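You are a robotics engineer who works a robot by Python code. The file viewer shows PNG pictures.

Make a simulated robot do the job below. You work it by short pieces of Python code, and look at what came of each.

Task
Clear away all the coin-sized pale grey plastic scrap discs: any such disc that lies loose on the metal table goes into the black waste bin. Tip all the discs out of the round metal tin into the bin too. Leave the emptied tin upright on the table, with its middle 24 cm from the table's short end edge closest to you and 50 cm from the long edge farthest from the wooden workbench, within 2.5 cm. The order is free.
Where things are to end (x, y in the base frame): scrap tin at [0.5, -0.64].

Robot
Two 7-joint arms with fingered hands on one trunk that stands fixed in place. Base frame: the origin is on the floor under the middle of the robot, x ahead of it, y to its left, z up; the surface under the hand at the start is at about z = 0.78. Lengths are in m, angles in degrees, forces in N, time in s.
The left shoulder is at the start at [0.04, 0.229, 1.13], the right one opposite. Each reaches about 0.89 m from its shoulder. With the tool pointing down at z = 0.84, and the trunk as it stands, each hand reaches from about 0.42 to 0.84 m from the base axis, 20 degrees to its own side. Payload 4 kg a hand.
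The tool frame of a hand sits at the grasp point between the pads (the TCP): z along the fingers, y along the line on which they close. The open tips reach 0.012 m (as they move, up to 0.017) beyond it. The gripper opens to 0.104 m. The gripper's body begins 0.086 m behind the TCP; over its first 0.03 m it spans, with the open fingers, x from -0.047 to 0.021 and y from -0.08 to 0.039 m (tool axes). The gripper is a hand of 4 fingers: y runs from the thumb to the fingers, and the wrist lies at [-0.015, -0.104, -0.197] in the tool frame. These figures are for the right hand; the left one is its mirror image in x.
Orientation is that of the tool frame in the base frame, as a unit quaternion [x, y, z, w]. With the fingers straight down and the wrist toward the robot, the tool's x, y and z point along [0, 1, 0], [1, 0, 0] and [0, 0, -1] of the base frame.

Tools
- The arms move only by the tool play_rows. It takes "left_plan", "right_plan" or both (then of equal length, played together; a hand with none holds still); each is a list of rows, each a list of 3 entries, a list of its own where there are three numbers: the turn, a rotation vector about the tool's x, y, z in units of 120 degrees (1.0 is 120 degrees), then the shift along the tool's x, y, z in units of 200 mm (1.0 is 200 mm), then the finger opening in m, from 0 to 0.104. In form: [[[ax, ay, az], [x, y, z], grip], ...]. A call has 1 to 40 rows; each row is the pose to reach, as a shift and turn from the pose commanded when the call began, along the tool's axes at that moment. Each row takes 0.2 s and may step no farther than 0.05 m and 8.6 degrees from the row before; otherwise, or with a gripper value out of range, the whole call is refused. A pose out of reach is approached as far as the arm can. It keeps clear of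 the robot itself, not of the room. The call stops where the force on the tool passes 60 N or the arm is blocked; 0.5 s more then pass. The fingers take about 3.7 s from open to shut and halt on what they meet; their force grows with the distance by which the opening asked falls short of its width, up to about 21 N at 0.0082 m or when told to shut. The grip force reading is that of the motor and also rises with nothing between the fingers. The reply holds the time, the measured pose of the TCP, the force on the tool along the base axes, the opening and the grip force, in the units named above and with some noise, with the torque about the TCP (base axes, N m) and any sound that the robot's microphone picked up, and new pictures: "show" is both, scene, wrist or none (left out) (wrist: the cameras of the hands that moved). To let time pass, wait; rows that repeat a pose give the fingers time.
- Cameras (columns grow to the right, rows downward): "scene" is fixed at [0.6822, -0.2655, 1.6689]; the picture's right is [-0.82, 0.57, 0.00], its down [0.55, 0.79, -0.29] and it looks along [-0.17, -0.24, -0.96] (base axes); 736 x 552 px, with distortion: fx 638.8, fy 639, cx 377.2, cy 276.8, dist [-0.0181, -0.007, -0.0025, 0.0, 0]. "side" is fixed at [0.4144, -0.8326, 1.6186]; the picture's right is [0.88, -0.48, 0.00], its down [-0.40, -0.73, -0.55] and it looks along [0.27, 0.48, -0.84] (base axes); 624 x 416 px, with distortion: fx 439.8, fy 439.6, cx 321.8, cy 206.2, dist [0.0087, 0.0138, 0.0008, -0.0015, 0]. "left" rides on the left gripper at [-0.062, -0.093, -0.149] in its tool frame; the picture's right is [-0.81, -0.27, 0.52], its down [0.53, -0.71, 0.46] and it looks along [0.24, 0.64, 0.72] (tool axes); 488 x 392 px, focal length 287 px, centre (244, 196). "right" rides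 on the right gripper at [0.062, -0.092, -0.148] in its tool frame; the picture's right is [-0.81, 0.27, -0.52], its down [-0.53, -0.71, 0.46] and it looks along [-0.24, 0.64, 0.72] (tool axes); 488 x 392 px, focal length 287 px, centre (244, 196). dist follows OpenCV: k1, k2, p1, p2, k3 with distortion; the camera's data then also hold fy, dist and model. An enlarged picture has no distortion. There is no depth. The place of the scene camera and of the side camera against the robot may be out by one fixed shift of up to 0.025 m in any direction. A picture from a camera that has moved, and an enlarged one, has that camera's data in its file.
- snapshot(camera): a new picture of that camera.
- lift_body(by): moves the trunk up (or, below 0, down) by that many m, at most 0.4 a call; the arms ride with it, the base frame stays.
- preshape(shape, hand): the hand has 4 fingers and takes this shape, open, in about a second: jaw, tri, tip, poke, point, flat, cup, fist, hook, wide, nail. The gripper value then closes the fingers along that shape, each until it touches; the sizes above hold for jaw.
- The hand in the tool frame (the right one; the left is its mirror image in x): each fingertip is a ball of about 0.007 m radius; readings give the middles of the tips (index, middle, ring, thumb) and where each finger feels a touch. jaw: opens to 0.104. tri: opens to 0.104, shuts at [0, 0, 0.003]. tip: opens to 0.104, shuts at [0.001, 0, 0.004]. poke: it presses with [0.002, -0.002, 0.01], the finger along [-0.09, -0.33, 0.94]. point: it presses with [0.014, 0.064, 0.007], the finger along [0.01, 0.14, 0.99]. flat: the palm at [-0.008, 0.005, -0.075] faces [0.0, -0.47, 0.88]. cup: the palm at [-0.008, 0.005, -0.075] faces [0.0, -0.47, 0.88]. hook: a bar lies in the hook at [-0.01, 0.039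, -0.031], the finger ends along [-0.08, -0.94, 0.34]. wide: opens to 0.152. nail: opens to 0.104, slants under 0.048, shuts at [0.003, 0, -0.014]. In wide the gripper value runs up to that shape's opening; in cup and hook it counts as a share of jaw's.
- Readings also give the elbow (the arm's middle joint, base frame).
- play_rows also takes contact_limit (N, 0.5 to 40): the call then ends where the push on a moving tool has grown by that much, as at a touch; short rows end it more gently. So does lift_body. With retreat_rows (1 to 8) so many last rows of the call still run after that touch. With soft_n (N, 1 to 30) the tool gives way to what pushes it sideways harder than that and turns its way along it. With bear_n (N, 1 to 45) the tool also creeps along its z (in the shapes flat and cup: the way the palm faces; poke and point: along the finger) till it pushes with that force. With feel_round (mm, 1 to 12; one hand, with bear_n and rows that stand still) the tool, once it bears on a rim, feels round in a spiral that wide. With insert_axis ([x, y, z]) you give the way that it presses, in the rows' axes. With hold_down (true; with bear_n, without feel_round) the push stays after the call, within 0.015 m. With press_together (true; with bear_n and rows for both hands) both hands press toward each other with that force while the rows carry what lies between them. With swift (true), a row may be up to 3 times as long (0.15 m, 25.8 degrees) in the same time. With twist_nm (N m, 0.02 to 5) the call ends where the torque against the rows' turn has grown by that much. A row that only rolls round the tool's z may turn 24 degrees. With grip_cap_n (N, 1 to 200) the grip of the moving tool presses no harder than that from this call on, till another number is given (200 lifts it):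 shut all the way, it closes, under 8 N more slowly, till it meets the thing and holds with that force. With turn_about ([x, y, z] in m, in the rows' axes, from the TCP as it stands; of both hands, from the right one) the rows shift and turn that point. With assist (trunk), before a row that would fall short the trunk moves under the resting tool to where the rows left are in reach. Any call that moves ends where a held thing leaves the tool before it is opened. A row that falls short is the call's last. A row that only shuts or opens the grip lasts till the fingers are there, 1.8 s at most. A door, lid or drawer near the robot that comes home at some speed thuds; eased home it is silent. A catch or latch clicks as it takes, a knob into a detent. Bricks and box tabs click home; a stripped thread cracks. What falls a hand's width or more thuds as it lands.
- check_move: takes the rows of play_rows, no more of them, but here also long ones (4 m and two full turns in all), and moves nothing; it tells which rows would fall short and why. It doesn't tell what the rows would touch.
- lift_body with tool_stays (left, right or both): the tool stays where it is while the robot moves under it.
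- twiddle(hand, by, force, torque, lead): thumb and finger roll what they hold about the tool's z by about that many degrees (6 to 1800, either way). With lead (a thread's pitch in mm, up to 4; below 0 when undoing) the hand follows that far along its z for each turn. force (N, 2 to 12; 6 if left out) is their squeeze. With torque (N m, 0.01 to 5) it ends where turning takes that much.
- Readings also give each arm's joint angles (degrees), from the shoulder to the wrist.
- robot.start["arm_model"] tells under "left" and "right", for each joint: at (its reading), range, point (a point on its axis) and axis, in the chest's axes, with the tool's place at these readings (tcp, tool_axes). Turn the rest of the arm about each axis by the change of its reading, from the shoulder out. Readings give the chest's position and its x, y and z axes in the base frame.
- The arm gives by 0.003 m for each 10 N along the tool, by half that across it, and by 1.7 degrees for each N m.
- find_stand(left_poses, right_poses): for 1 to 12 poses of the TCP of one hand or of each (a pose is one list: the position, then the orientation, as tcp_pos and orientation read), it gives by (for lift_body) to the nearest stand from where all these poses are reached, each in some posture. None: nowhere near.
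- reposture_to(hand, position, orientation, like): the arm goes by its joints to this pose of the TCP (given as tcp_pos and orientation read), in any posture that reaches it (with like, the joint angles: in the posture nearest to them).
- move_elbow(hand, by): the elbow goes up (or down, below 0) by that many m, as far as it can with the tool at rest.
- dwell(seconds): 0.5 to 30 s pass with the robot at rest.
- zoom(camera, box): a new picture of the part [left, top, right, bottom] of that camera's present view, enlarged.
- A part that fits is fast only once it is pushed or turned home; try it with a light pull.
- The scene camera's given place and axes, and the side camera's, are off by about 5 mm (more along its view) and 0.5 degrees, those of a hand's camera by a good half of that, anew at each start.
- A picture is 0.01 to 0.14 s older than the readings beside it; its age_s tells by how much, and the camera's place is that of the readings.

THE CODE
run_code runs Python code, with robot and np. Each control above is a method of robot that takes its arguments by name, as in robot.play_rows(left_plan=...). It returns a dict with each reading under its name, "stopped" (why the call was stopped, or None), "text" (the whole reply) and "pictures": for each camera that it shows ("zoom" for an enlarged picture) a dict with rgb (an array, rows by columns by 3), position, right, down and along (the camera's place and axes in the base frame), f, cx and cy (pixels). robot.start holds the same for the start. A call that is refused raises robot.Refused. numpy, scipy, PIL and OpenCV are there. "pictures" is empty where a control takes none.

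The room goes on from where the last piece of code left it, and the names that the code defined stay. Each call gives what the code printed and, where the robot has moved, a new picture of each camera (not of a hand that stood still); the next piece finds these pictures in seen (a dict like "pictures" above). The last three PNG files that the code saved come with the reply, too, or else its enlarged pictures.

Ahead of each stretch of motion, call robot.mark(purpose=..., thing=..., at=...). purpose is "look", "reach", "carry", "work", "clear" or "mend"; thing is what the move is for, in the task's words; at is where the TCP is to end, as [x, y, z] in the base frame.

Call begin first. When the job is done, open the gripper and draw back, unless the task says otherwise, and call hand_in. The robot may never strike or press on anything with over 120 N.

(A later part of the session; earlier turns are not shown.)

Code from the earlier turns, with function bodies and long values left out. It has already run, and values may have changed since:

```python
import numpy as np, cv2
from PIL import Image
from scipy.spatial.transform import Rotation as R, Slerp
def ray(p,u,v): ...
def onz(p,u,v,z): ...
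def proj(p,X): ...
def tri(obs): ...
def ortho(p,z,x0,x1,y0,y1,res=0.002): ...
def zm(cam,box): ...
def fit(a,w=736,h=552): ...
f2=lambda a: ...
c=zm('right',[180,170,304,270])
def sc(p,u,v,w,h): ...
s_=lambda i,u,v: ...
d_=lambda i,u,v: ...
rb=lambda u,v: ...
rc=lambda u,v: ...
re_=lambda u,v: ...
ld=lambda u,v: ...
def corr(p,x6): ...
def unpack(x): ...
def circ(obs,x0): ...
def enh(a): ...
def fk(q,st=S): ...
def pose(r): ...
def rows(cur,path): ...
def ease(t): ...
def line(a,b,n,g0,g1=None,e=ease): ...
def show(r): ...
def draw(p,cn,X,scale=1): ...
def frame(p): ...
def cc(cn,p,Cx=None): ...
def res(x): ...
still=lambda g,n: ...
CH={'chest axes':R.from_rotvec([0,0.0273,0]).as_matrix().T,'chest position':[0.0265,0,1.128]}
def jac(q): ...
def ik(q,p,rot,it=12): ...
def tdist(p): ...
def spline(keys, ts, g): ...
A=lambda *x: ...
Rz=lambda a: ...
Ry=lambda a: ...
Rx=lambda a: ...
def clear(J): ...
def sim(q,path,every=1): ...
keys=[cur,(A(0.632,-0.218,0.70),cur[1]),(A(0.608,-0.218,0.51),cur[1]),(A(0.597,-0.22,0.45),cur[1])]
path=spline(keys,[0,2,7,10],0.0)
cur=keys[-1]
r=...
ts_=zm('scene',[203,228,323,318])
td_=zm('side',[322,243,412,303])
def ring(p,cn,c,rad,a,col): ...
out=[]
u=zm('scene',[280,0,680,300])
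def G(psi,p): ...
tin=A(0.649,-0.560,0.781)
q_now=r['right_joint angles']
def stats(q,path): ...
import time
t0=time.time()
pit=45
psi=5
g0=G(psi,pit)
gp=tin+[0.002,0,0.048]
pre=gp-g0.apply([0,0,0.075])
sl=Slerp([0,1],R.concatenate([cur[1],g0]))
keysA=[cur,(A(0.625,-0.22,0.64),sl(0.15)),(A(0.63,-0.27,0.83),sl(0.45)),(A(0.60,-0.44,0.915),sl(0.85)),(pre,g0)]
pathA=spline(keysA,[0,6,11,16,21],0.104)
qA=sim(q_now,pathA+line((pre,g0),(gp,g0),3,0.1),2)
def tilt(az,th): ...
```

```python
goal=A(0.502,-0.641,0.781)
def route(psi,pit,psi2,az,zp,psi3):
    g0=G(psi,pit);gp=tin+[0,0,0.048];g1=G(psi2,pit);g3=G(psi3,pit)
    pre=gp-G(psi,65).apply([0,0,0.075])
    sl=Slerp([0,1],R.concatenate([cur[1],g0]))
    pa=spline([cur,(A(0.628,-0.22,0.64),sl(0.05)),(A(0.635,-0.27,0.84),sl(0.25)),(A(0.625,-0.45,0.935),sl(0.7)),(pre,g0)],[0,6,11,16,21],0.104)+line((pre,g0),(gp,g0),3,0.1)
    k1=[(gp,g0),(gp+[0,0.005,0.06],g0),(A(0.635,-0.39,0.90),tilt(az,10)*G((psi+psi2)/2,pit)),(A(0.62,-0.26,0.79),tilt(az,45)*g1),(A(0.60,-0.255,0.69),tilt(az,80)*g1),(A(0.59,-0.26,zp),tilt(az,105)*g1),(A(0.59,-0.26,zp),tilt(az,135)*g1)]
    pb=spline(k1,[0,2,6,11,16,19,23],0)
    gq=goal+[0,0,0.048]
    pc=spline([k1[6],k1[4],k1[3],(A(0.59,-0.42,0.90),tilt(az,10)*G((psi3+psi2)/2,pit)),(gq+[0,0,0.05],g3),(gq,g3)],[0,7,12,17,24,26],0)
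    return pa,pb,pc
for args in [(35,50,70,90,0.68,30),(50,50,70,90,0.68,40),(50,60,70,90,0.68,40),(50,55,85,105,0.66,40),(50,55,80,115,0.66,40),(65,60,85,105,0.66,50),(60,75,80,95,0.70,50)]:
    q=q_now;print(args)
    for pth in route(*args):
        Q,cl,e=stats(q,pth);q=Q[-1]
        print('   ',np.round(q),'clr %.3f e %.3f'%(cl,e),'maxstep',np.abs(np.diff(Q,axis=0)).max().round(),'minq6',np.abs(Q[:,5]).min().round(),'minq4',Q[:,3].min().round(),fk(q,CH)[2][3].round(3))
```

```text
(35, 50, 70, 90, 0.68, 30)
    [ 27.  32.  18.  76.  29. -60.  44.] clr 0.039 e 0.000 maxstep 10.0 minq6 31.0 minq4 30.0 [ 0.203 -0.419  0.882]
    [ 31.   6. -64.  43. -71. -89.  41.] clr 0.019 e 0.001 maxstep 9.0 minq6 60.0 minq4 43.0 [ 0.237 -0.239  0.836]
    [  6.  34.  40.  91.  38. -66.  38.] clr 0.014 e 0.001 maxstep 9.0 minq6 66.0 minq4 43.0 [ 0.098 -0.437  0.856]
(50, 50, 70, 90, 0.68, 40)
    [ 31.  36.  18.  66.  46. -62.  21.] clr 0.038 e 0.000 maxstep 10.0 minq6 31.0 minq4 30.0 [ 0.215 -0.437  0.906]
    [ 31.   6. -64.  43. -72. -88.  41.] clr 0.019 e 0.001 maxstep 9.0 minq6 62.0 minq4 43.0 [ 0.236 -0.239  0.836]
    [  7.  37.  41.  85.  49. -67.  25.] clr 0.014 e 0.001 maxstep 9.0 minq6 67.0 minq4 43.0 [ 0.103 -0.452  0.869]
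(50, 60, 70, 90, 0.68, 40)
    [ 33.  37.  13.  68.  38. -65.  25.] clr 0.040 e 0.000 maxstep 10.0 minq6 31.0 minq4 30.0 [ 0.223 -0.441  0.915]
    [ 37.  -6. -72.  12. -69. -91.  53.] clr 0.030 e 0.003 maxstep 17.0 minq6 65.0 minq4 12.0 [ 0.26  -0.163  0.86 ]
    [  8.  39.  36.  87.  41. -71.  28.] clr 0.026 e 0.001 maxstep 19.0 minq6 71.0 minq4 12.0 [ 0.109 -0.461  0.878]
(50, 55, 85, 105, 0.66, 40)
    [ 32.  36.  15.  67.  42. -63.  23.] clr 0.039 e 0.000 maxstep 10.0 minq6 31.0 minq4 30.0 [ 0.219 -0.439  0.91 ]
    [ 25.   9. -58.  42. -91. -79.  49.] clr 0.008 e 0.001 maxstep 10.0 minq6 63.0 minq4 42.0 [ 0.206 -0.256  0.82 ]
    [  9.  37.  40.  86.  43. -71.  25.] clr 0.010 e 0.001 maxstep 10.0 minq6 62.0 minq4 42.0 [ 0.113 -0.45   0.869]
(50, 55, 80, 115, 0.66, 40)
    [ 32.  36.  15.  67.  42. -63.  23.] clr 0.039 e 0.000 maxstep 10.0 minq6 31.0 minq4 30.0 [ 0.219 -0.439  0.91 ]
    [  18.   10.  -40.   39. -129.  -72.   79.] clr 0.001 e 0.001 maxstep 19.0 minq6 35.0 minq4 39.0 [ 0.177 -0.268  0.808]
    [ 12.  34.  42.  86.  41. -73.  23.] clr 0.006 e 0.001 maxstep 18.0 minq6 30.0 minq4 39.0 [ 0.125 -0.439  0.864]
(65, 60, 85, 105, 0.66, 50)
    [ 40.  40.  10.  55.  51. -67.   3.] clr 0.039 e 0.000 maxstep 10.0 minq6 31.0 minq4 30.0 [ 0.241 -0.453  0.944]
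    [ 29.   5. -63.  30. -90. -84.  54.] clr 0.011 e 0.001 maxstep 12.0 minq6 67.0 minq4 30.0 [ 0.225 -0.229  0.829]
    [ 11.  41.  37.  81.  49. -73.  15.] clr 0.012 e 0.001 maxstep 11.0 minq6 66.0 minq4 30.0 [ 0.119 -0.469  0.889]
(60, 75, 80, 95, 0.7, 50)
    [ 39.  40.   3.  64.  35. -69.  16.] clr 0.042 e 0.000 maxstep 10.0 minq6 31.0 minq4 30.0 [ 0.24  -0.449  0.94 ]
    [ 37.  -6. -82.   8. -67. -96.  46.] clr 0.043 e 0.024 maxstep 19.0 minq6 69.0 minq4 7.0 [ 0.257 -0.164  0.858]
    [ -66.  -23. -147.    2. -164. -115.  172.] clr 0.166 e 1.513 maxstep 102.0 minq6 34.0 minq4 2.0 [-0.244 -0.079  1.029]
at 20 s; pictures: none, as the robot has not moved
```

```python
psi,pit,psi2,az,zp,psi3=48,55,68,88,0.70,45
g0=G(psi,pit);gp=tin+[0,0,0.048];g1=G(psi2,pit);g3=G(psi3,pit)
pa,_,_=route(psi,pit,psi2,az,zp,psi3)
qA=sim(q_now,pa,3)
k1=[(gp,g0),(gp+[0.003,0.005,0.06],g0),(A(0.665,-0.39,0.915),tilt(az,8)*G((psi+psi2)/2,pit)),(A(0.66,-0.26,0.85),tilt(az,45)*g1),(A(0.63,-0.255,0.74),tilt(az,80)*g1),(A(0.61,-0.26,zp),tilt(az,105)*g1),(A(0.595,-0.26,zp),tilt(az,135)*g1)]
pb=spline(k1,[0,2,6,11,16,19,23],0)
qB=sim(qA,pb,1)
gq=goal+[0,0,0.048]
pc=spline([k1[6],k1[4],k1[3],(A(0.635,-0.42,0.92),tilt(az,8)*G((psi3+psi2)/2,pit)),(gq+[0.005,0.005,0.05],g3),(gq,g3)],[0,7,12,17,24,26],0)
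sim(qB,pc,2)
```

```text
0 [ 0.599 -0.22   0.459] [ 31.   7. -34.  34. -14. -33.  63.] elb [ 0.244 -0.251  0.842] wr [ 0.496 -0.198  0.656] clr 0.096 e 0.0001
3 [ 0.618 -0.22   0.559] [ 27.  14. -32.  63.  -4. -54.  53.] elb [ 0.222 -0.297  0.835] wr [ 0.513 -0.2    0.756] clr 0.057 e 0.0001
6 [ 0.63  -0.223  0.679] [ 29.  18. -29.  83.   3. -72.  49.] elb [ 0.23  -0.324  0.848] wr [ 0.523 -0.206  0.875] clr 0.041 e 0.0001
9 [ 0.635 -0.255  0.808] [ 34.  23. -22.  96.  11. -87.  46.] elb [ 0.251 -0.354  0.875] wr [ 0.52  -0.245  1.   ] clr 0.044 e 0.0001
12 [ 0.631 -0.33   0.892] [ 36.  30. -10. 101.  21. -91.  45.] elb [ 0.25  -0.394  0.898] wr [ 0.504 -0.332  1.076] clr 0.057 e 0.0001
15 [ 0.625 -0.45   0.935] [ 34.  37.   6.  95.  32. -86.  40.] elb [ 0.227 -0.439  0.917] wr [ 0.481 -0.465  1.105] clr 0.076 e 0.0001
18 [ 0.627 -0.551  0.91 ] [ 32.  40.  15.  80.  40. -75.  32.] elb [ 0.212 -0.457  0.924] wr [ 0.469 -0.573  1.068] clr 0.083 e 0.0001
21 [ 0.633 -0.578  0.88 ] [ 33.  40.  17.  72.  42. -70.  28.] elb [ 0.213 -0.455  0.922] wr [ 0.472 -0.601  1.033] clr 0.081 e 0.0002
23 [ 0.649 -0.56   0.829] [ 31.  36.  16.  68.  40. -63.  26.] elb [ 0.217 -0.437  0.907] wr [ 0.487 -0.583  0.982] clr 0.066 e 0.0002
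0 [ 0.65  -0.559  0.856] [ 33.  37.  15.  70.  39. -66.  28.] elb [ 0.221 -0.441  0.914] wr [ 0.488 -0.582  1.009] clr 0.073 e 0.0001
1 [ 0.652 -0.555  0.889] [ 35.  38.  14.  73.  39. -70.  31.] elb [ 0.228 -0.446  0.924] wr [ 0.49  -0.578  1.042] clr 0.083 e 0.0001
2 [ 0.655 -0.533  0.9  ] [ 35.  37.  13.  76.  37. -72.  33.] elb [ 0.23  -0.441  0.922] wr [ 0.494 -0.557  1.053] clr 0.081 e 0.0001
3 [ 0.659 -0.486  0.908] [ 35.  35.  10.  83.  35. -75.  36.] elb [ 0.234 -0.429  0.913] wr [ 0.5   -0.513  1.062] clr 0.072 e 0.0001
4 [ 0.663 -0.433  0.913] [ 35.  32.   6.  89.  32. -77.  38.] elb [ 0.24  -0.414  0.905] wr [ 0.506 -0.462  1.07 ] clr 0.064 e 0.0001
5 [ 0.665 -0.39   0.915] [ 36.  30.   2.  93.  29. -79.  40.] elb [ 0.246 -0.402  0.901] wr [ 0.511 -0.419  1.074] clr 0.060 e 0.0001
6 [ 0.665 -0.356  0.911] [ 36.  29.  -3.  95.  25. -81.  40.] elb [ 0.251 -0.392  0.898] wr [ 0.514 -0.379  1.074] clr 0.057 e 0.0001
7 [ 0.664 -0.322  0.9  ] [ 37.  27.  -9.  98.  19. -83.  40.] elb [ 0.256 -0.381  0.895] wr [ 0.517 -0.331  1.068] clr 0.055 e 0.0001
8 [ 0.663 -0.292  0.885] [ 37.  25. -16.  99.  12. -84.  40.] elb [ 0.262 -0.369  0.893] wr [ 0.519 -0.281  1.056] clr 0.056 e 0.0002
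9 [ 0.662 -0.27   0.867] [ 38.  24. -23.  98.   4. -85.  39.] elb [ 0.267 -0.357  0.89 ] wr [ 0.521 -0.236  1.038] clr 0.057 e 0.0001
10 [ 0.66 -0.26  0.85] [ 38.  23. -29.  97.  -2. -86.  39.] elb [ 0.269 -0.35   0.888] wr [ 0.521 -0.205  1.016] clr 0.059 e 0.0001
11 [ 0.657 -0.258  0.831] [ 38.  22. -33.  95.  -8. -86.  39.] elb [ 0.267 -0.345  0.884] wr [ 0.519 -0.184  0.99 ] clr 0.057 e 0.0001
12 [ 0.651 -0.257  0.807] [ 37.  22. -38.  93. -15. -86.  39.] elb [ 0.263 -0.34   0.878] wr [ 0.514 -0.164  0.957] clr 0.054 e 0.0001
13 [ 0.644 -0.256  0.783] [ 36.  21. -43.  91. -21. -86.  41.] elb [ 0.258 -0.335  0.872] wr [ 0.507 -0.145  0.921] clr 0.052 e 0.0001
14 [ 0.637 -0.255  0.759] [ 35.  20. -47.  87. -27. -86.  42.] elb [ 0.254 -0.327  0.866] wr [ 0.5   -0.129  0.883] clr 0.052 e 0.0001
15 [ 0.63  -0.255  0.74 ] [ 35.  19. -51.  83. -33. -86.  42.] elb [ 0.252 -0.319  0.861] wr [ 0.494 -0.114  0.847] clr 0.054 e 0.0001
16 [ 0.623 -0.256  0.722] [ 34.  17. -56.  77. -39. -87.  43.] elb [ 0.252 -0.308  0.858] wr [ 0.487 -0.102  0.81 ] clr 0.060 e 0.0001
17 [ 0.616 -0.259  0.707] [ 34.  15. -60.  70. -45. -89.  44.] elb [ 0.252 -0.295  0.854] wr [ 0.481 -0.092  0.77 ] clr 0.068 e 0.0001
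18 [ 0.61 -0.26  0.7 ] [ 35.  13. -64.  64. -49. -90.  43.] elb [ 0.253 -0.283  0.853] wr [ 0.475 -0.086  0.74 ] clr 0.077 e 0.0001
19 [ 0.605 -0.26   0.7  ] [ 35.  11. -67.  58. -54. -92.  42.] elb [ 0.256 -0.27   0.852] wr [ 0.47  -0.082  0.713] clr 0.088 e 0.0001
20 [ 0.6  -0.26  0.7 ] [ 36.   9. -71.  49. -58. -94.  41.] elb [ 0.258 -0.253  0.852] wr [ 0.465 -0.082  0.683] clr 0.103 e 0.0001
21 [ 0.596 -0.26   0.7  ] [ 36.   6. -74.  42. -61. -94.  41.] elb [ 0.26  -0.237  0.852] wr [ 0.461 -0.086  0.659] clr 0.118 e 0.0001
22 [ 0.595 -0.26   0.7  ] [ 37.   5. -75.  38. -62. -95.  41.] elb [ 0.26  -0.229  0.852] wr [ 0.46  -0.089  0.65 ] clr 0.125 e 0.0001
0 [ 0.596 -0.26   0.701] [ 36.   6. -74.  41. -62. -95.  40.] elb [ 0.26  -0.235  0.852] wr [ 0.461 -0.087  0.657] clr 0.120 e 0.0001
2 [ 0.605 -0.258  0.709] [ 36.  11. -69.  56. -56. -93.  40.] elb [ 0.258 -0.266  0.854] wr [ 0.47  -0.08   0.709] clr 0.092 e 0.0001
4 [ 0.617 -0.256  0.723] [ 35.  16. -60.  72. -45. -90.  41.] elb [ 0.255 -0.297  0.857] wr [ 0.482 -0.089  0.783] clr 0.068 e 0.0001
6 [ 0.63  -0.255  0.74 ] [ 34.  19. -51.  83. -33. -86.  42.] elb [ 0.252 -0.318  0.861] wr [ 0.494 -0.114  0.847] clr 0.054 e 0.0001
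8 [ 0.645 -0.256  0.777] [ 35.  21. -43.  90. -22. -85.  41.] elb [ 0.257 -0.333  0.87 ] wr [ 0.508 -0.144  0.914] clr 0.052 e 0.0001
10 [ 0.658 -0.258  0.829] [ 38.  22. -33.  95.  -9. -86.  39.] elb [ 0.267 -0.344  0.883] wr [ 0.52  -0.183  0.988] clr 0.057 e 0.0001
12 [ 0.659 -0.273  0.868] [ 38.  24. -23.  99.   4. -86.  39.] elb [ 0.265 -0.359  0.889] wr [ 0.517 -0.239  1.038] clr 0.056 e 0.0001
14 [ 0.649 -0.342  0.904] [ 34.  29.  -6. 101.  21. -83.  41.] elb [ 0.243 -0.393  0.892] wr [ 0.501 -0.349  1.071] clr 0.051 e 0.0002
16 [ 0.635 -0.42   0.92 ] [ 31.  33.   6.  97.  32. -81.  40.] elb [ 0.222 -0.421  0.896] wr [ 0.479 -0.445  1.079] clr 0.055 e 0.0001
18 [ 0.603 -0.493  0.916] [ 26.  37.  16.  95.  38. -80.  37.] elb [ 0.19  -0.445  0.896] wr [ 0.444 -0.516  1.072] clr 0.055 e 0.0001
20 [ 0.556 -0.57   0.906] [ 18.  41.  28.  92.  44. -78.  32.] elb [ 0.152 -0.465  0.896] wr [ 0.394 -0.589  1.059] clr 0.055 e 0.0001
22 [ 0.516 -0.625  0.889] [ 13.  42.  36.  88.  48. -77.  27.] elb [ 0.126 -0.475  0.896] wr [ 0.354 -0.64   1.042] clr 0.055 e 0.0001
24 [ 0.504 -0.639  0.851] [ 10.  41.  39.  85.  49. -73.  22.] elb [ 0.115 -0.467  0.885] wr [ 0.341 -0.654  1.004] clr 0.044 e 0.0001
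25 [ 0.502 -0.641  0.829] [  9.  39.  39.  83.  49. -71.  20.] elb [ 0.111 -0.461  0.879] wr [ 0.339 -0.656  0.982] clr 0.038 e 0.0002
at 20 s; pictures: none, as the robot has not moved
```

```python
pre=gp-G(psi,65).apply([0,0,0.07])
sl=Slerp([0,1],R.concatenate([cur[1],g0]))
pa=spline([cur,(A(0.635,-0.22,0.64),sl(0.05)),(A(0.645,-0.27,0.84),sl(0.25)),(A(0.632,-0.45,0.935),sl(0.7)),(pre,g0)],[0,6,11,17,22],0.118)
def steps(cur,path):
    Pp=[cur]+[p[:2] for p in path]
    return max(np.linalg.norm(a[0]-b[0]) for a,b in zip(Pp,Pp[1:])),max(np.degrees((a[1].inv()*b[1]).magnitude()) for a,b in zip(Pp,Pp[1:]))
print(steps(cur,pa))
hp=np.array([[0.006,0.066,0],[-0.011,0.066,0],[-0.028,0.067,-0.003],[0,-0.067,0]])
def tind(X):
    rr=np.hypot(*(X[:2]-tin[:2]));return np.hypot(max(0,rr-0.045),max(0,X[2]-0.85))-0.007
dmin=[min(tind(x) for x in p+rot.apply(hp)) for p,rot,_ in pa[-8:]];print(np.round(dmin,3))
chk=robot.check_move(right_plan=rows(cur,[(p,rot,0.1) for p,rot,_ in pa]))['text'];print(chk)
st_=steps(cur,pa)
if 'every row' in chk and min(dmin)>0.015 and st_[0]<0.05 and st_[1]<8.6:
    robot.mark(purpose='reach',thing='round metal tin',at=gp.tolist())
    r=robot.preshape(shape='wide',hand='right')
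    r=robot.play_rows(right_plan=rows((pose(r)[0],cur[1]),pa));show(r);cur=(pre,g0)
```

```text
(np.float64(0.04660389428310492), np.float64(3.434406423705374))
[0.093 0.078 0.071 0.065 0.053 0.039 0.04  0.041]
every row is in reach
right fingertips at the last pose, as now bent (base frame): [[0.646, -0.607, 0.903], [0.602, -0.605, 0.926], [0.587, -0.616, 0.923], [0.601, -0.567, 0.905]]
time: 26.0
right_tcp_pos: [0.6253, -0.5822, 0.8901]
right_orientation: [0.87, 0.388, 0.278, -0.121]
right_wrist_force: [0.2, 0.2, -0.4]
right_torque: [0.01, 0.0, -0.01]
right_opening: 0.1175
right_grasp_force: 0.0
right_shape: wide
right_fingertips: [[0.0055, 0.0643, -0.0009], [-0.0112, 0.0657, -0.0003], [-0.027, 0.0668, -0.0036], [0.0, -0.066, -0.0018]]
right_joint angles: [30.3, 41.4, 17.7, 75.0, 43.6, -70.2, 29.2]
right_elbow: [0.1926, -0.4632, 0.9277]
right joints allow a turn about the tool's z of: [90.0, -60.0]
trunk travel left (down, up): [-0.336, 0.171]
chest position: [0.0165, -0.0007, 1.1285]
chest axes: [[0.9999, 0.0, -0.0136], [0.0, 1.0, 0.0], [0.0136, 0.0, 0.9999]]
at 26 s; pictures: scene, right, side
```

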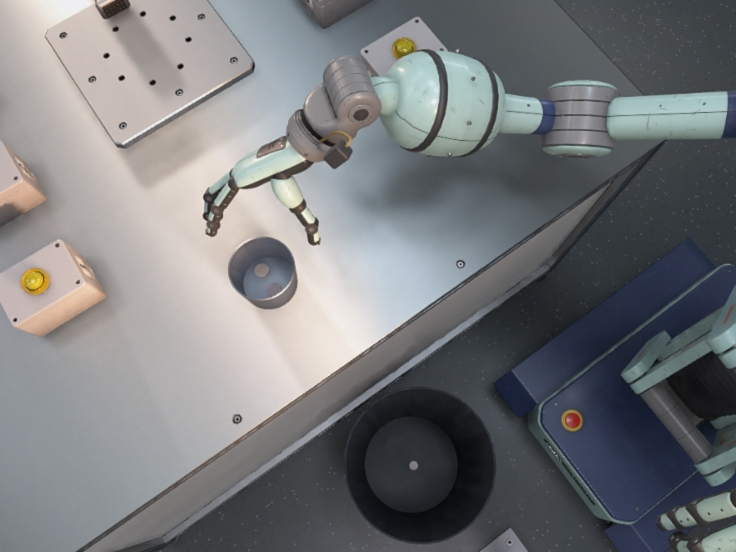

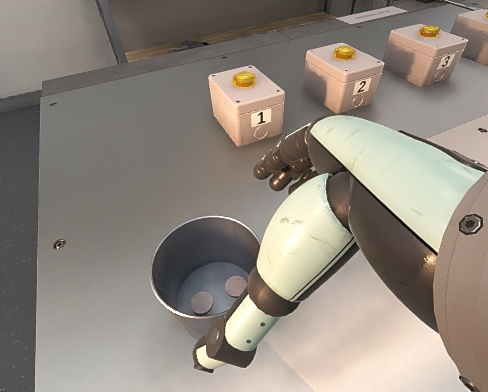

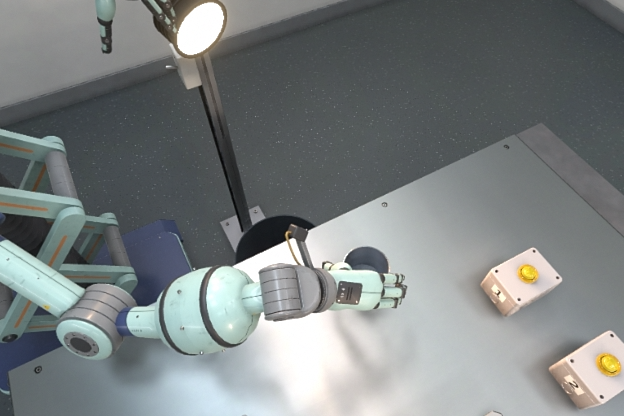

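```python
h=zm('right',[130,200,305,340]);a=np.ascontiguousarray(h['rgb']).copy()
ring(h,'right',[0.649,-0.560,0.8494],0.045,a,(255,0,0));ring(h,'right',[0.649,-0.560,0.783],0.038,a,(0,255,0))
Image.fromarray(fit(a,976,784)).save('a.png')
f1=zm('right',[30,20,280,220]);f2_=zm('right',[265,0,488,180])
Image.fromarray(np.hstack([fit(f1['rgb'],732,588),fit(f2_['rgb'],732,588)])).save('b.png')
print(pose(r)[0]-pre,np.degrees((pose(r)[1]*g0.inv()).as_rotvec()))
```

```text
[-0.0039 -0.0002 -0.0023] [ 0.0307 -0.4279 -0.0223]
at 26 s; pictures: a.png, b.png
```

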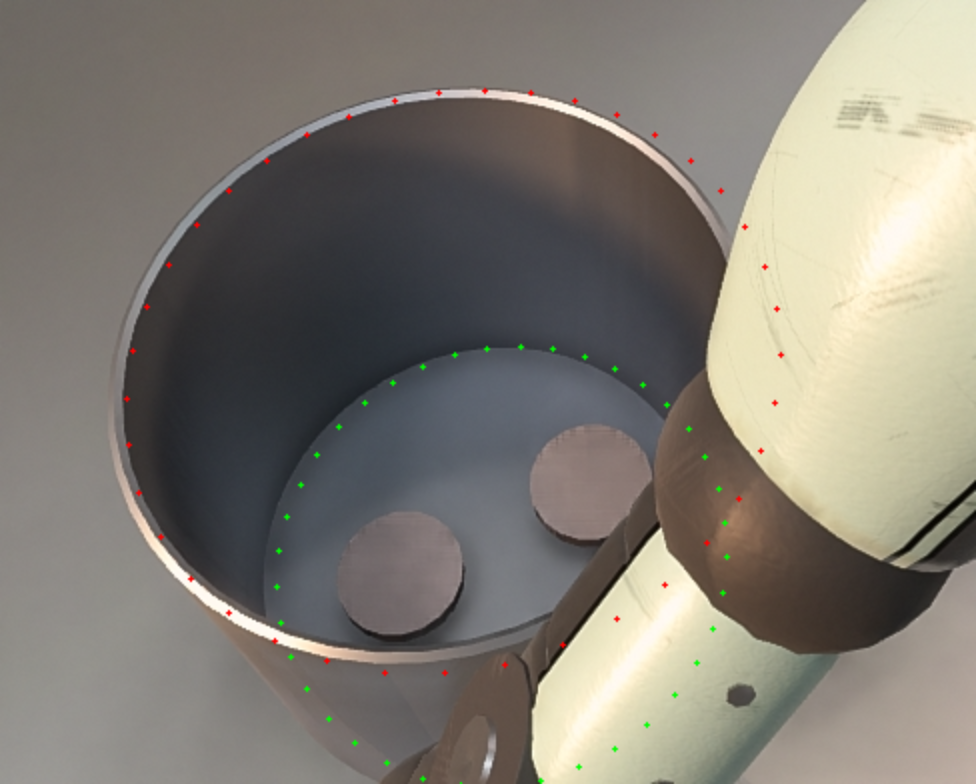

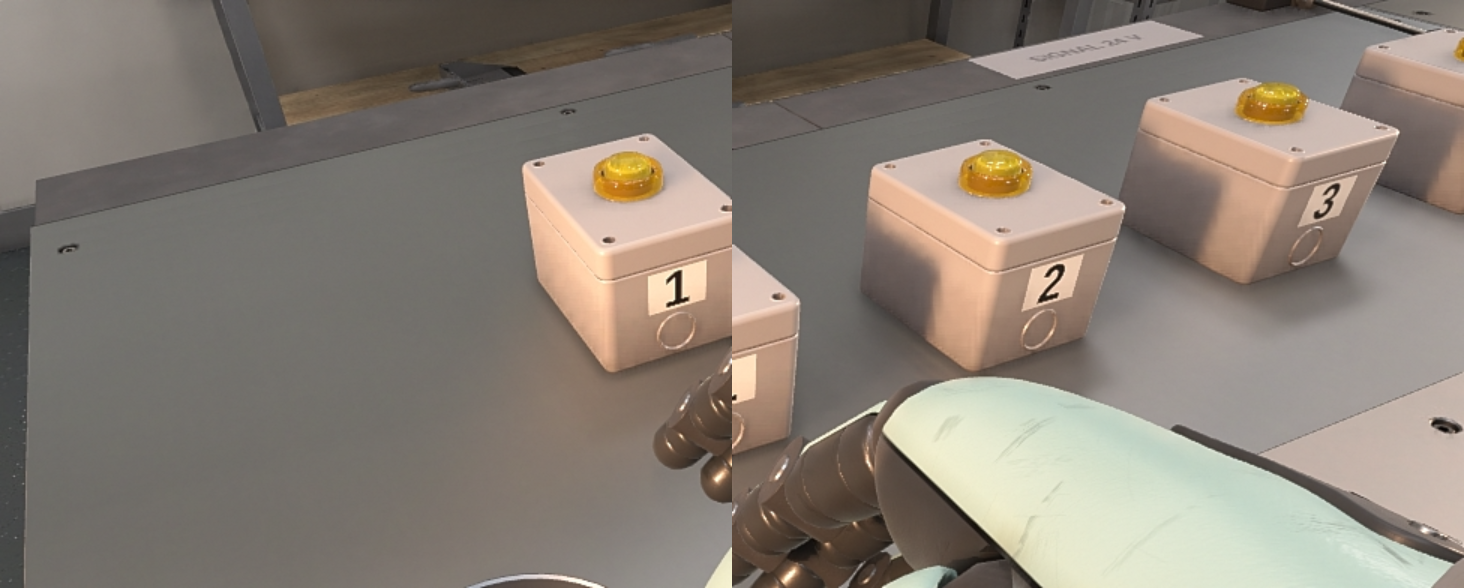

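```python
tin=A(0.6495,-0.5582,0.781)
fdir=A(np.cos(np.radians(psi)),np.sin(np.radians(psi)),0)
gp=tin+0.004*fdir+[0,0,0.047]
cur=pose(r)
path=line(cur,(gp,g0),5,0.118,0.108)
r=robot.play_rows(right_plan=rows(cur,path));show(r);cur=(gp,g0)
if r['stopped'] is None and 'right_touch' not in r:
    r=robot.play_rows(right_plan=still(0.07,1),grip_cap_n=14);show(r)
zz_=zm('scene',[183,190,353,318])
```

```text
time: 27.5
right_tcp_pos: [0.6516, -0.5541, 0.829]
right_orientation: [0.871, 0.388, 0.275, -0.125]
right_wrist_force: [0.0, -0.6, -0.7]
right_torque: [-0.05, -0.01, -0.03]
right_opening: 0.1127
right_grasp_force: 5.6
right_shape: wide
right_fingertips: [[0.0062, 0.0597, 0.0017], [-0.011, 0.0618, 0.0019], [-0.0277, 0.0616, -0.0008], [0.0001, -0.059, 0.001]]
right_joint angles: [30.5, 36.4, 14.4, 69.5, 40.5, -62.8, 28.1]
right_elbow: [0.2038, -0.4362, 0.911]
right joints allow a turn about the tool's z of: [80.0, -60.0]
trunk travel left (down, up): [-0.336, 0.171]
chest position: [0.0165, -0.0007, 1.1285]
chest axes: [[0.9999, 0.0, -0.0136], [0.0, 1.0, 0.0], [0.0136, 0.0, 0.9999]]
time: 29.0
right_tcp_pos: [0.6519, -0.5554, 0.8299]
right_orientation: [0.871, 0.388, 0.276, -0.123]
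right_wrist_force: [-0.3, -1.2, 3.2]
right_mean force: [-0.19, 0.03, 1.24]
right_torque: [-0.02, -0.05, 0.0]
right_opening: 0.0953
right_grasp_force: 14.2
right_shape: wide
right_fingertips: [[0.0055, 0.059, 0.0027], [-0.0106, 0.0492, 0.0032], [-0.0268, 0.0497, -0.0001], [0.0001, -0.0555, 0.0028]]
right_touch: [[0.0072, 0.0459, -0.0193], [-0.0091, 0.0435, 0.0038], -, [0.0034, -0.0424, -0.0226]]
right_joint angles: [30.4, 36.4, 14.5, 69.6, 40.5, -62.8, 28.1]
right_elbow: [0.2038, -0.4362, 0.911]
right joints allow a turn about the tool's z of: [80.0, -60.0]
trunk travel left (down, up): [-0.336, 0.171]
chest position: [0.0163, -0.0006, 1.1285]
chest axes: [[0.9999, 0.0, -0.0133], [0.0, 1.0, -0.0001], [0.0133, 0.0001, 0.9999]]
at 29 s; pictures: scene, right, side, 063_zoom.png
```

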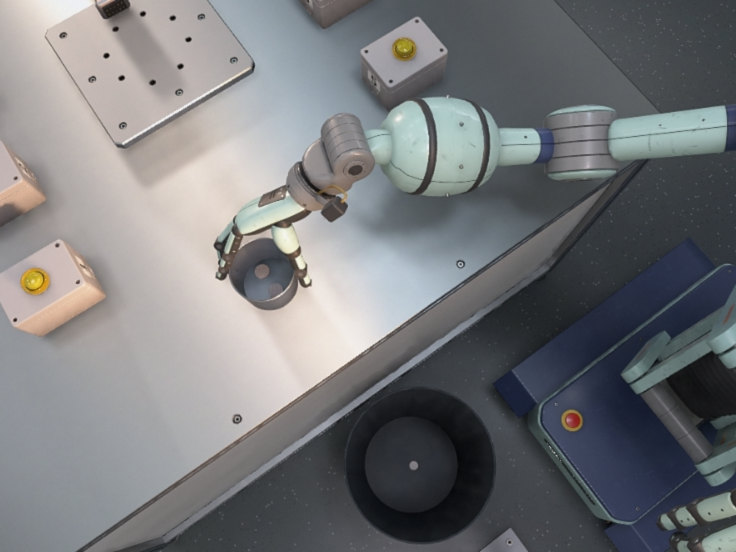

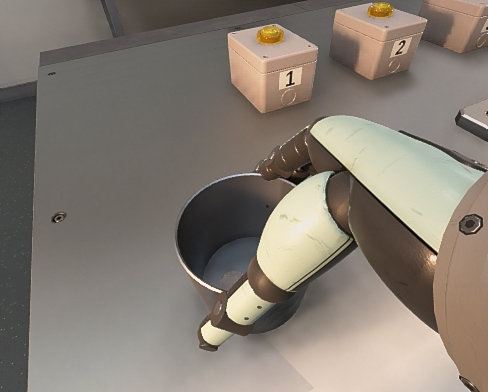

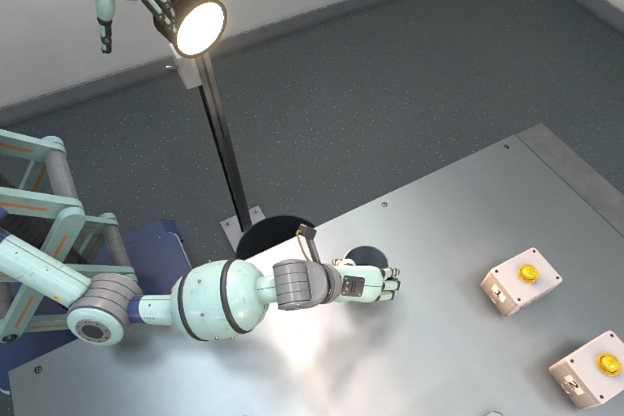

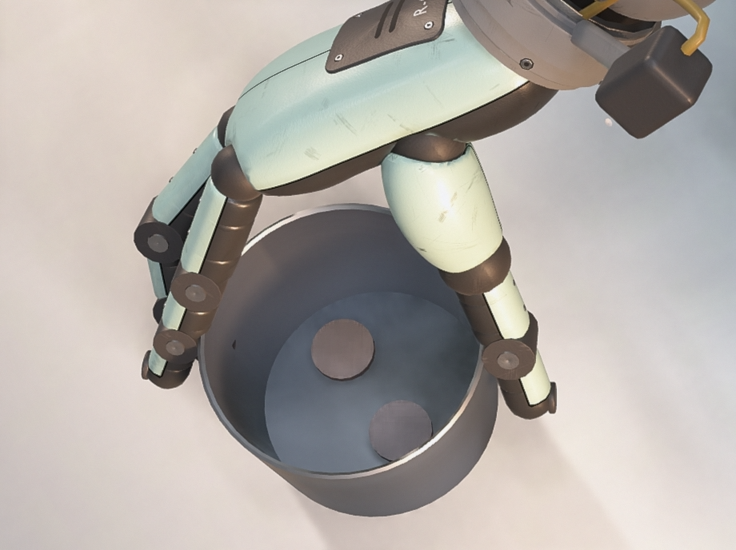

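```python
grasp_img=seen['right'];r_grasp=r
robot.mark(purpose='carry',thing='round metal tin to the waste bin',at=[0.63,-0.255,0.74])
tgt=(gp+[0.003,0.005,0.055],g0)
r=robot.play_rows(right_plan=rows(cur,line(cur,tgt,4,0.07)));show(r);cur=tgt
zz_=zm('scene',[173,185,343,313])
```

```text
time: 30.3
right_tcp_pos: [0.6558, -0.5501, 0.8837]
right_orientation: [0.871, 0.387, 0.274, -0.124]
right_wrist_force: [0.7, 0.1, -0.9]
right_torque: [-0.01, 0.05, -0.01]
right_opening: 0.0937
right_grasp_force: 14.0
right_shape: wide
right_fingertips: [[0.0061, 0.0575, 0.0027], [-0.0109, 0.0479, 0.0045], [-0.0268, 0.0497, -0.0001], [-0.001, -0.0541, 0.0037]]
right_touch: [[0.0076, 0.0451, -0.0196], [-0.0106, 0.043, 0.0042], -, [0.0022, -0.043, -0.0215]]
right_joint angles: [34.2, 38.1, 13.4, 73.4, 39.4, -69.3, 31.9]
right_elbow: [0.2169, -0.4474, 0.9278]
right joints allow a turn about the tool's z of: [80.0, -60.0]
trunk travel left (down, up): [-0.336, 0.171]
chest position: [0.0166, -0.0008, 1.1285]
chest axes: [[0.9999, 0.0, -0.0137], [0.0, 1.0, 0.0001], [0.0137, -0.0001, 0.9999]]
at 30 s; pictures: scene, right, side, 066_zoom.png
```

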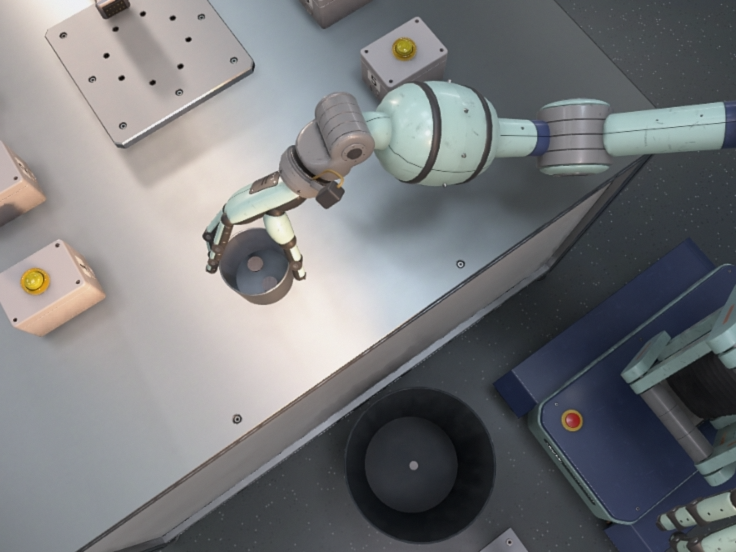

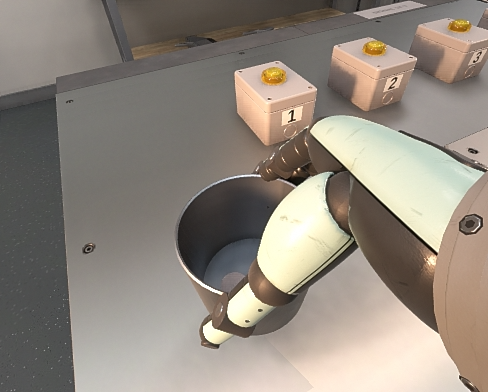

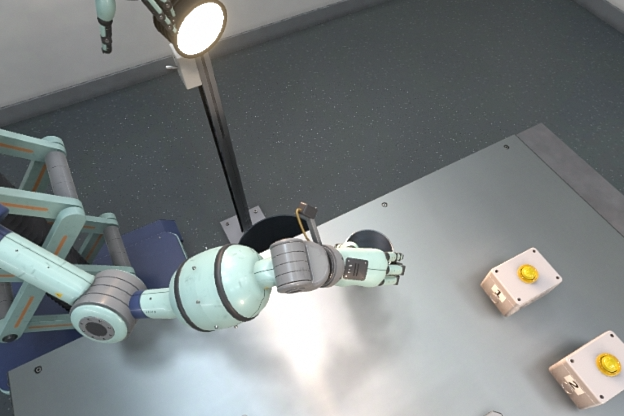

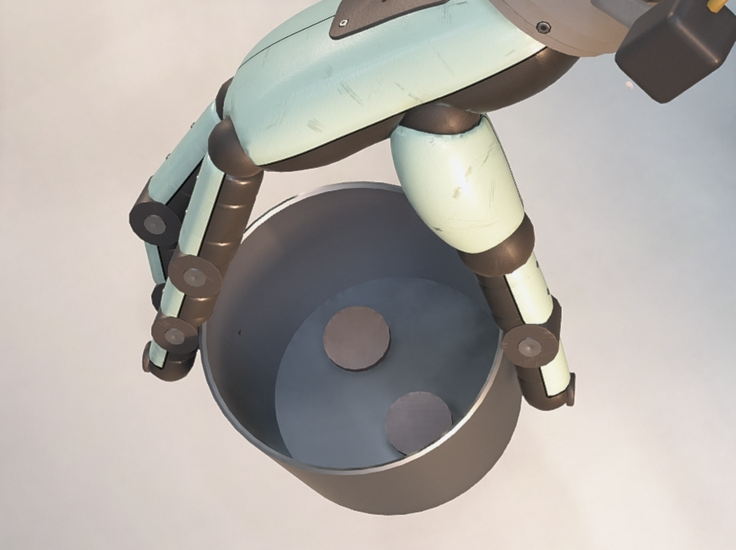

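```python
k1=[cur,(A(0.665,-0.40,0.91),tilt(az,6)*G((psi+psi2)/2,pit)),(A(0.655,-0.275,0.85),tilt(az,40)*g1),(A(0.62,-0.28,0.73),tilt(az,78)*g1)]
pb=spline(k1,[0,5,11,17],0.07)
k2=[k1[-1],(A(0.603,-0.285,0.69),tilt(az,100)*g1),(A(0.597,-0.283,0.688),tilt(az,135)*g1)]
pb2=spline(k2,[0,4,12],0.07)
st_=steps(cur,pb+pb2);print(st_)
sim(r['right_joint angles'],pb+pb2,2)
chk=robot.check_move(right_plan=rows(cur,pb+pb2))['text'];print(chk)
Q,cl,e=stats(r['right_joint angles'],pb+pb2)
if 'every row' in chk and st_[0]<0.05 and st_[1]<8.6 and cl>0.035:
    robot.mark(purpose='carry',thing='round metal tin to the waste bin',at=k1[-1][0].tolist())
    r=robot.play_rows(right_plan=rows(cur,pb));show(r);cur=k1[-1]
    zz_=zm('scene',[310,370,530,535])
```

```text
(np.float64(0.039877453747407504), np.float64(8.381969090198124))
0 [ 0.656 -0.539  0.886] [ 35.  37.  12.  74.  39. -70.  33.] elb [ 0.226 -0.444  0.921] wr [ 0.495 -0.563  1.039] clr 0.080 e 0.0001
2 [ 0.662 -0.471  0.9  ] [ 34.  34.   8.  84.  35. -74.  37.] elb [ 0.231 -0.427  0.909] wr [ 0.503 -0.501  1.055] clr 0.068 e 0.0001
4 [ 0.665 -0.4    0.91 ] [ 35.  31.   3.  91.  32. -78.  39.] elb [ 0.242 -0.409  0.902] wr [ 0.51  -0.435  1.068] clr 0.061 e 0.0001
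6 [ 0.664 -0.346  0.9  ] [ 35.  29.  -5.  96.  25. -80.  40.] elb [ 0.248 -0.394  0.896] wr [ 0.515 -0.37   1.066] clr 0.055 e 0.0001
8 [ 0.66  -0.296  0.877] [ 36.  27. -16.  99.  14. -83.  40.] elb [ 0.255 -0.376  0.891] wr [ 0.517 -0.291  1.049] clr 0.052 e 0.0001
10 [ 0.655 -0.275  0.85 ] [ 36.  25. -25.  99.   3. -84.  39.] elb [ 0.259 -0.364  0.886] wr [ 0.515 -0.235  1.02 ] clr 0.051 e 0.0001
12 [ 0.644 -0.276  0.807] [ 35.  25. -35.  97. -10. -84.  40.] elb [ 0.25  -0.358  0.876] wr [ 0.506 -0.193  0.963] clr 0.044 e 0.0001
14 [ 0.628 -0.279  0.755] [ 32.  24. -44.  90. -25. -84.  42.] elb [ 0.239 -0.347  0.863] wr [ 0.491 -0.156  0.883] clr 0.037 e 0.0001
16 [ 0.62 -0.28  0.73] [ 31.  22. -49.  86. -32. -84.  43.] elb [ 0.235 -0.339  0.857] wr [ 0.484 -0.143  0.842] clr 0.037 e 0.0001
18 [ 0.612 -0.283  0.71 ] [ 31.  21. -53.  80. -39. -85.  44.] elb [ 0.235 -0.328  0.852] wr [ 0.476 -0.13   0.801] clr 0.041 e 0.0001
20 [ 0.603 -0.285  0.69 ] [ 32.  17. -60.  69. -48. -87.  45.] elb [ 0.238 -0.307  0.847] wr [ 0.468 -0.115  0.744] clr 0.054 e 0.0001
22 [ 0.601 -0.285  0.689] [ 33.  15. -64.  61. -54. -89.  44.] elb [ 0.244 -0.289  0.847] wr [ 0.465 -0.108  0.711] clr 0.069 e 0.0001
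24 [ 0.599 -0.284  0.688] [ 34.  11. -68.  50. -59. -91.  43.] elb [ 0.251 -0.266  0.848] wr [ 0.464 -0.106  0.676] clr 0.090 e 0.0001
26 [ 0.597 -0.283  0.688] [ 35.   7. -71.  39. -63. -92.  44.] elb [ 0.256 -0.242  0.849] wr [ 0.462 -0.109  0.649] clr 0.112 e 0.0002
28 [ 0.597 -0.283  0.688] [ 36.   5. -73.  33. -64. -92.  45.] elb [ 0.258 -0.229  0.851] wr [ 0.462 -0.112  0.638] clr 0.125 e 0.0001
every row is in reach
right fingertips at the last pose, as now bent (base frame): [[0.654, -0.275, 0.697], [0.64, -0.275, 0.711], [0.637, -0.269, 0.726], [0.546, -0.297, 0.677]]
time: 34.9
right_tcp_pos: [0.6207, -0.28, 0.7309]
right_orientation: [0.728, 0.566, -0.159, 0.354]
right_wrist_force: [-0.6, -0.3, -0.1]
right_torque: [0.06, -0.03, -0.02]
right_opening: 0.0932
right_grasp_force: 13.9
right_shape: wide
right_fingertips: [[0.0055, 0.0546, 0.0036], [-0.0105, 0.0478, 0.0046], [-0.0268, 0.0497, -0.0001], [0.0005, -0.0578, 0.0019]]
right_touch: [[0.0065, 0.0446, -0.0171], [-0.0093, 0.0414, 0.0052], -, [0.0032, -0.043, -0.0225]]
right_joint angles: [30.6, 22.2, -47.8, 86.3, -32.5, -84.2, 42.8]
right_elbow: [0.2269, -0.3365, 0.8608]
right joints allow a turn about the tool's z of: [80.0, -150.0]
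trunk travel left (down, up): [-0.336, 0.171]
chest position: [0.0159, 0.0, 1.1297]
chest axes: [[0.9999, 0.0, -0.0137], [0.0, 1.0, 0.0001], [0.0137, -0.0001, 0.9999]]
at 35 s; pictures: scene, right, side, 070_zoom.png
```

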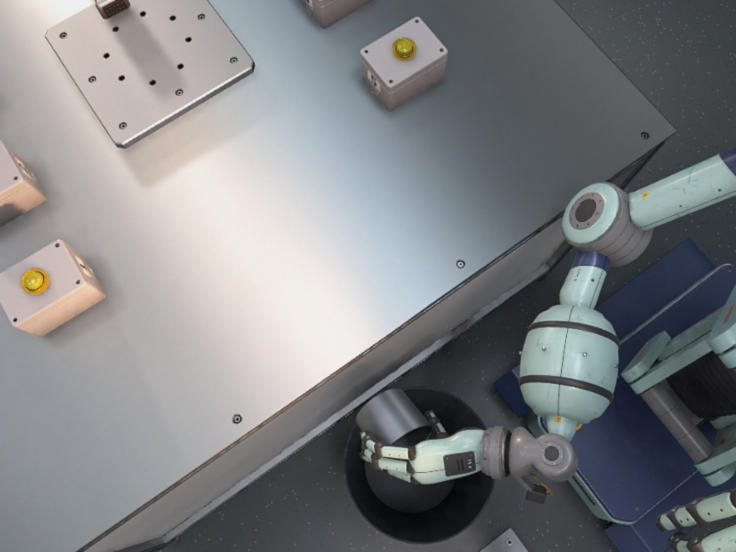

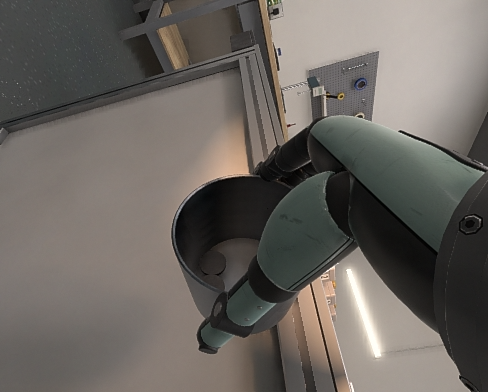

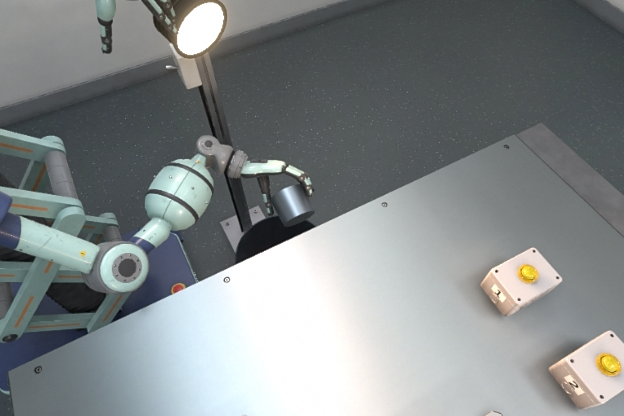

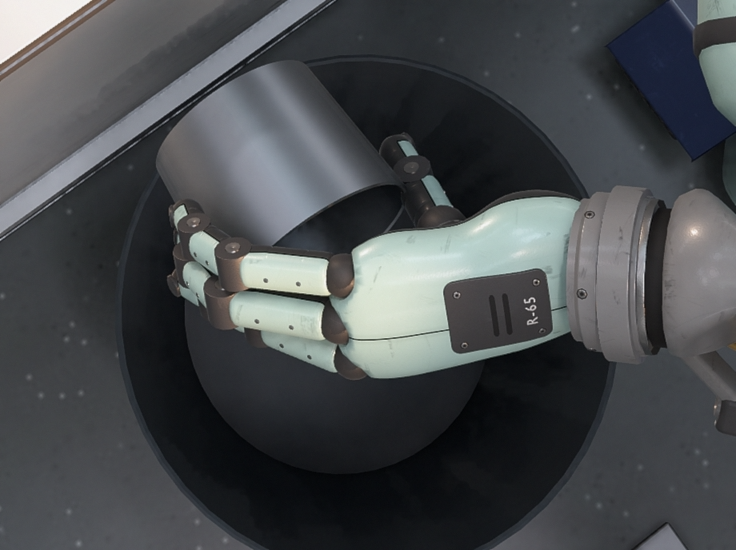

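```python
robot.mark(purpose='work',thing='tip the discs out of the round metal tin into the bin',at=k2[-1][0].tolist())
r=robot.play_rows(right_plan=rows(cur,pb2));show(r);cur=k2[-1]
z1_=zm('scene',[310,370,530,535]);z2_=zm('right',[140,165,340,355])
Image.fromarray(z1_['rgb']).save('a.png')
Image.fromarray(fit((255*(z2_['rgb']/255.)**0.55).astype(np.uint8),976,784)).save('b.png')
```

```text
time: 37.6
right_tcp_pos: [0.5974, -0.2827, 0.6881]
right_orientation: [0.469, 0.427, -0.424, 0.647]
right_wrist_force: [0.3, -0.3, -1.2]
right_torque: [0.0, -0.01, 0.03]
right_opening: 0.0916
right_grasp_force: 13.6
right_shape: wide
right_fingertips: [[0.0055, 0.0546, 0.0036], [-0.0112, 0.0461, 0.0047], [-0.0268, 0.0497, -0.0001], [-0.0016, -0.0553, 0.0028]]
right_touch: [[0.0067, 0.043, -0.0156], [-0.0104, 0.0396, 0.0054], -, [0.0028, -0.0436, -0.0238]]
right_joint angles: [35.1, 4.7, -70.6, 33.8, -66.2, -91.9, 44.1]
right_elbow: [0.247, -0.2294, 0.8513]
right joints allow a turn about the tool's z of: [0.0, -90.0]
trunk travel left (down, up): [-0.336, 0.171]
chest position: [0.0159, 0.0001, 1.1297]
chest axes: [[0.9999, 0.0, -0.0137], [0.0, 1.0, 0.0], [0.0137, 0.0, 0.9999]]
heard: thud, thud, thud
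at 38 s; pictures: scene, right, side, a.png, b.png
```

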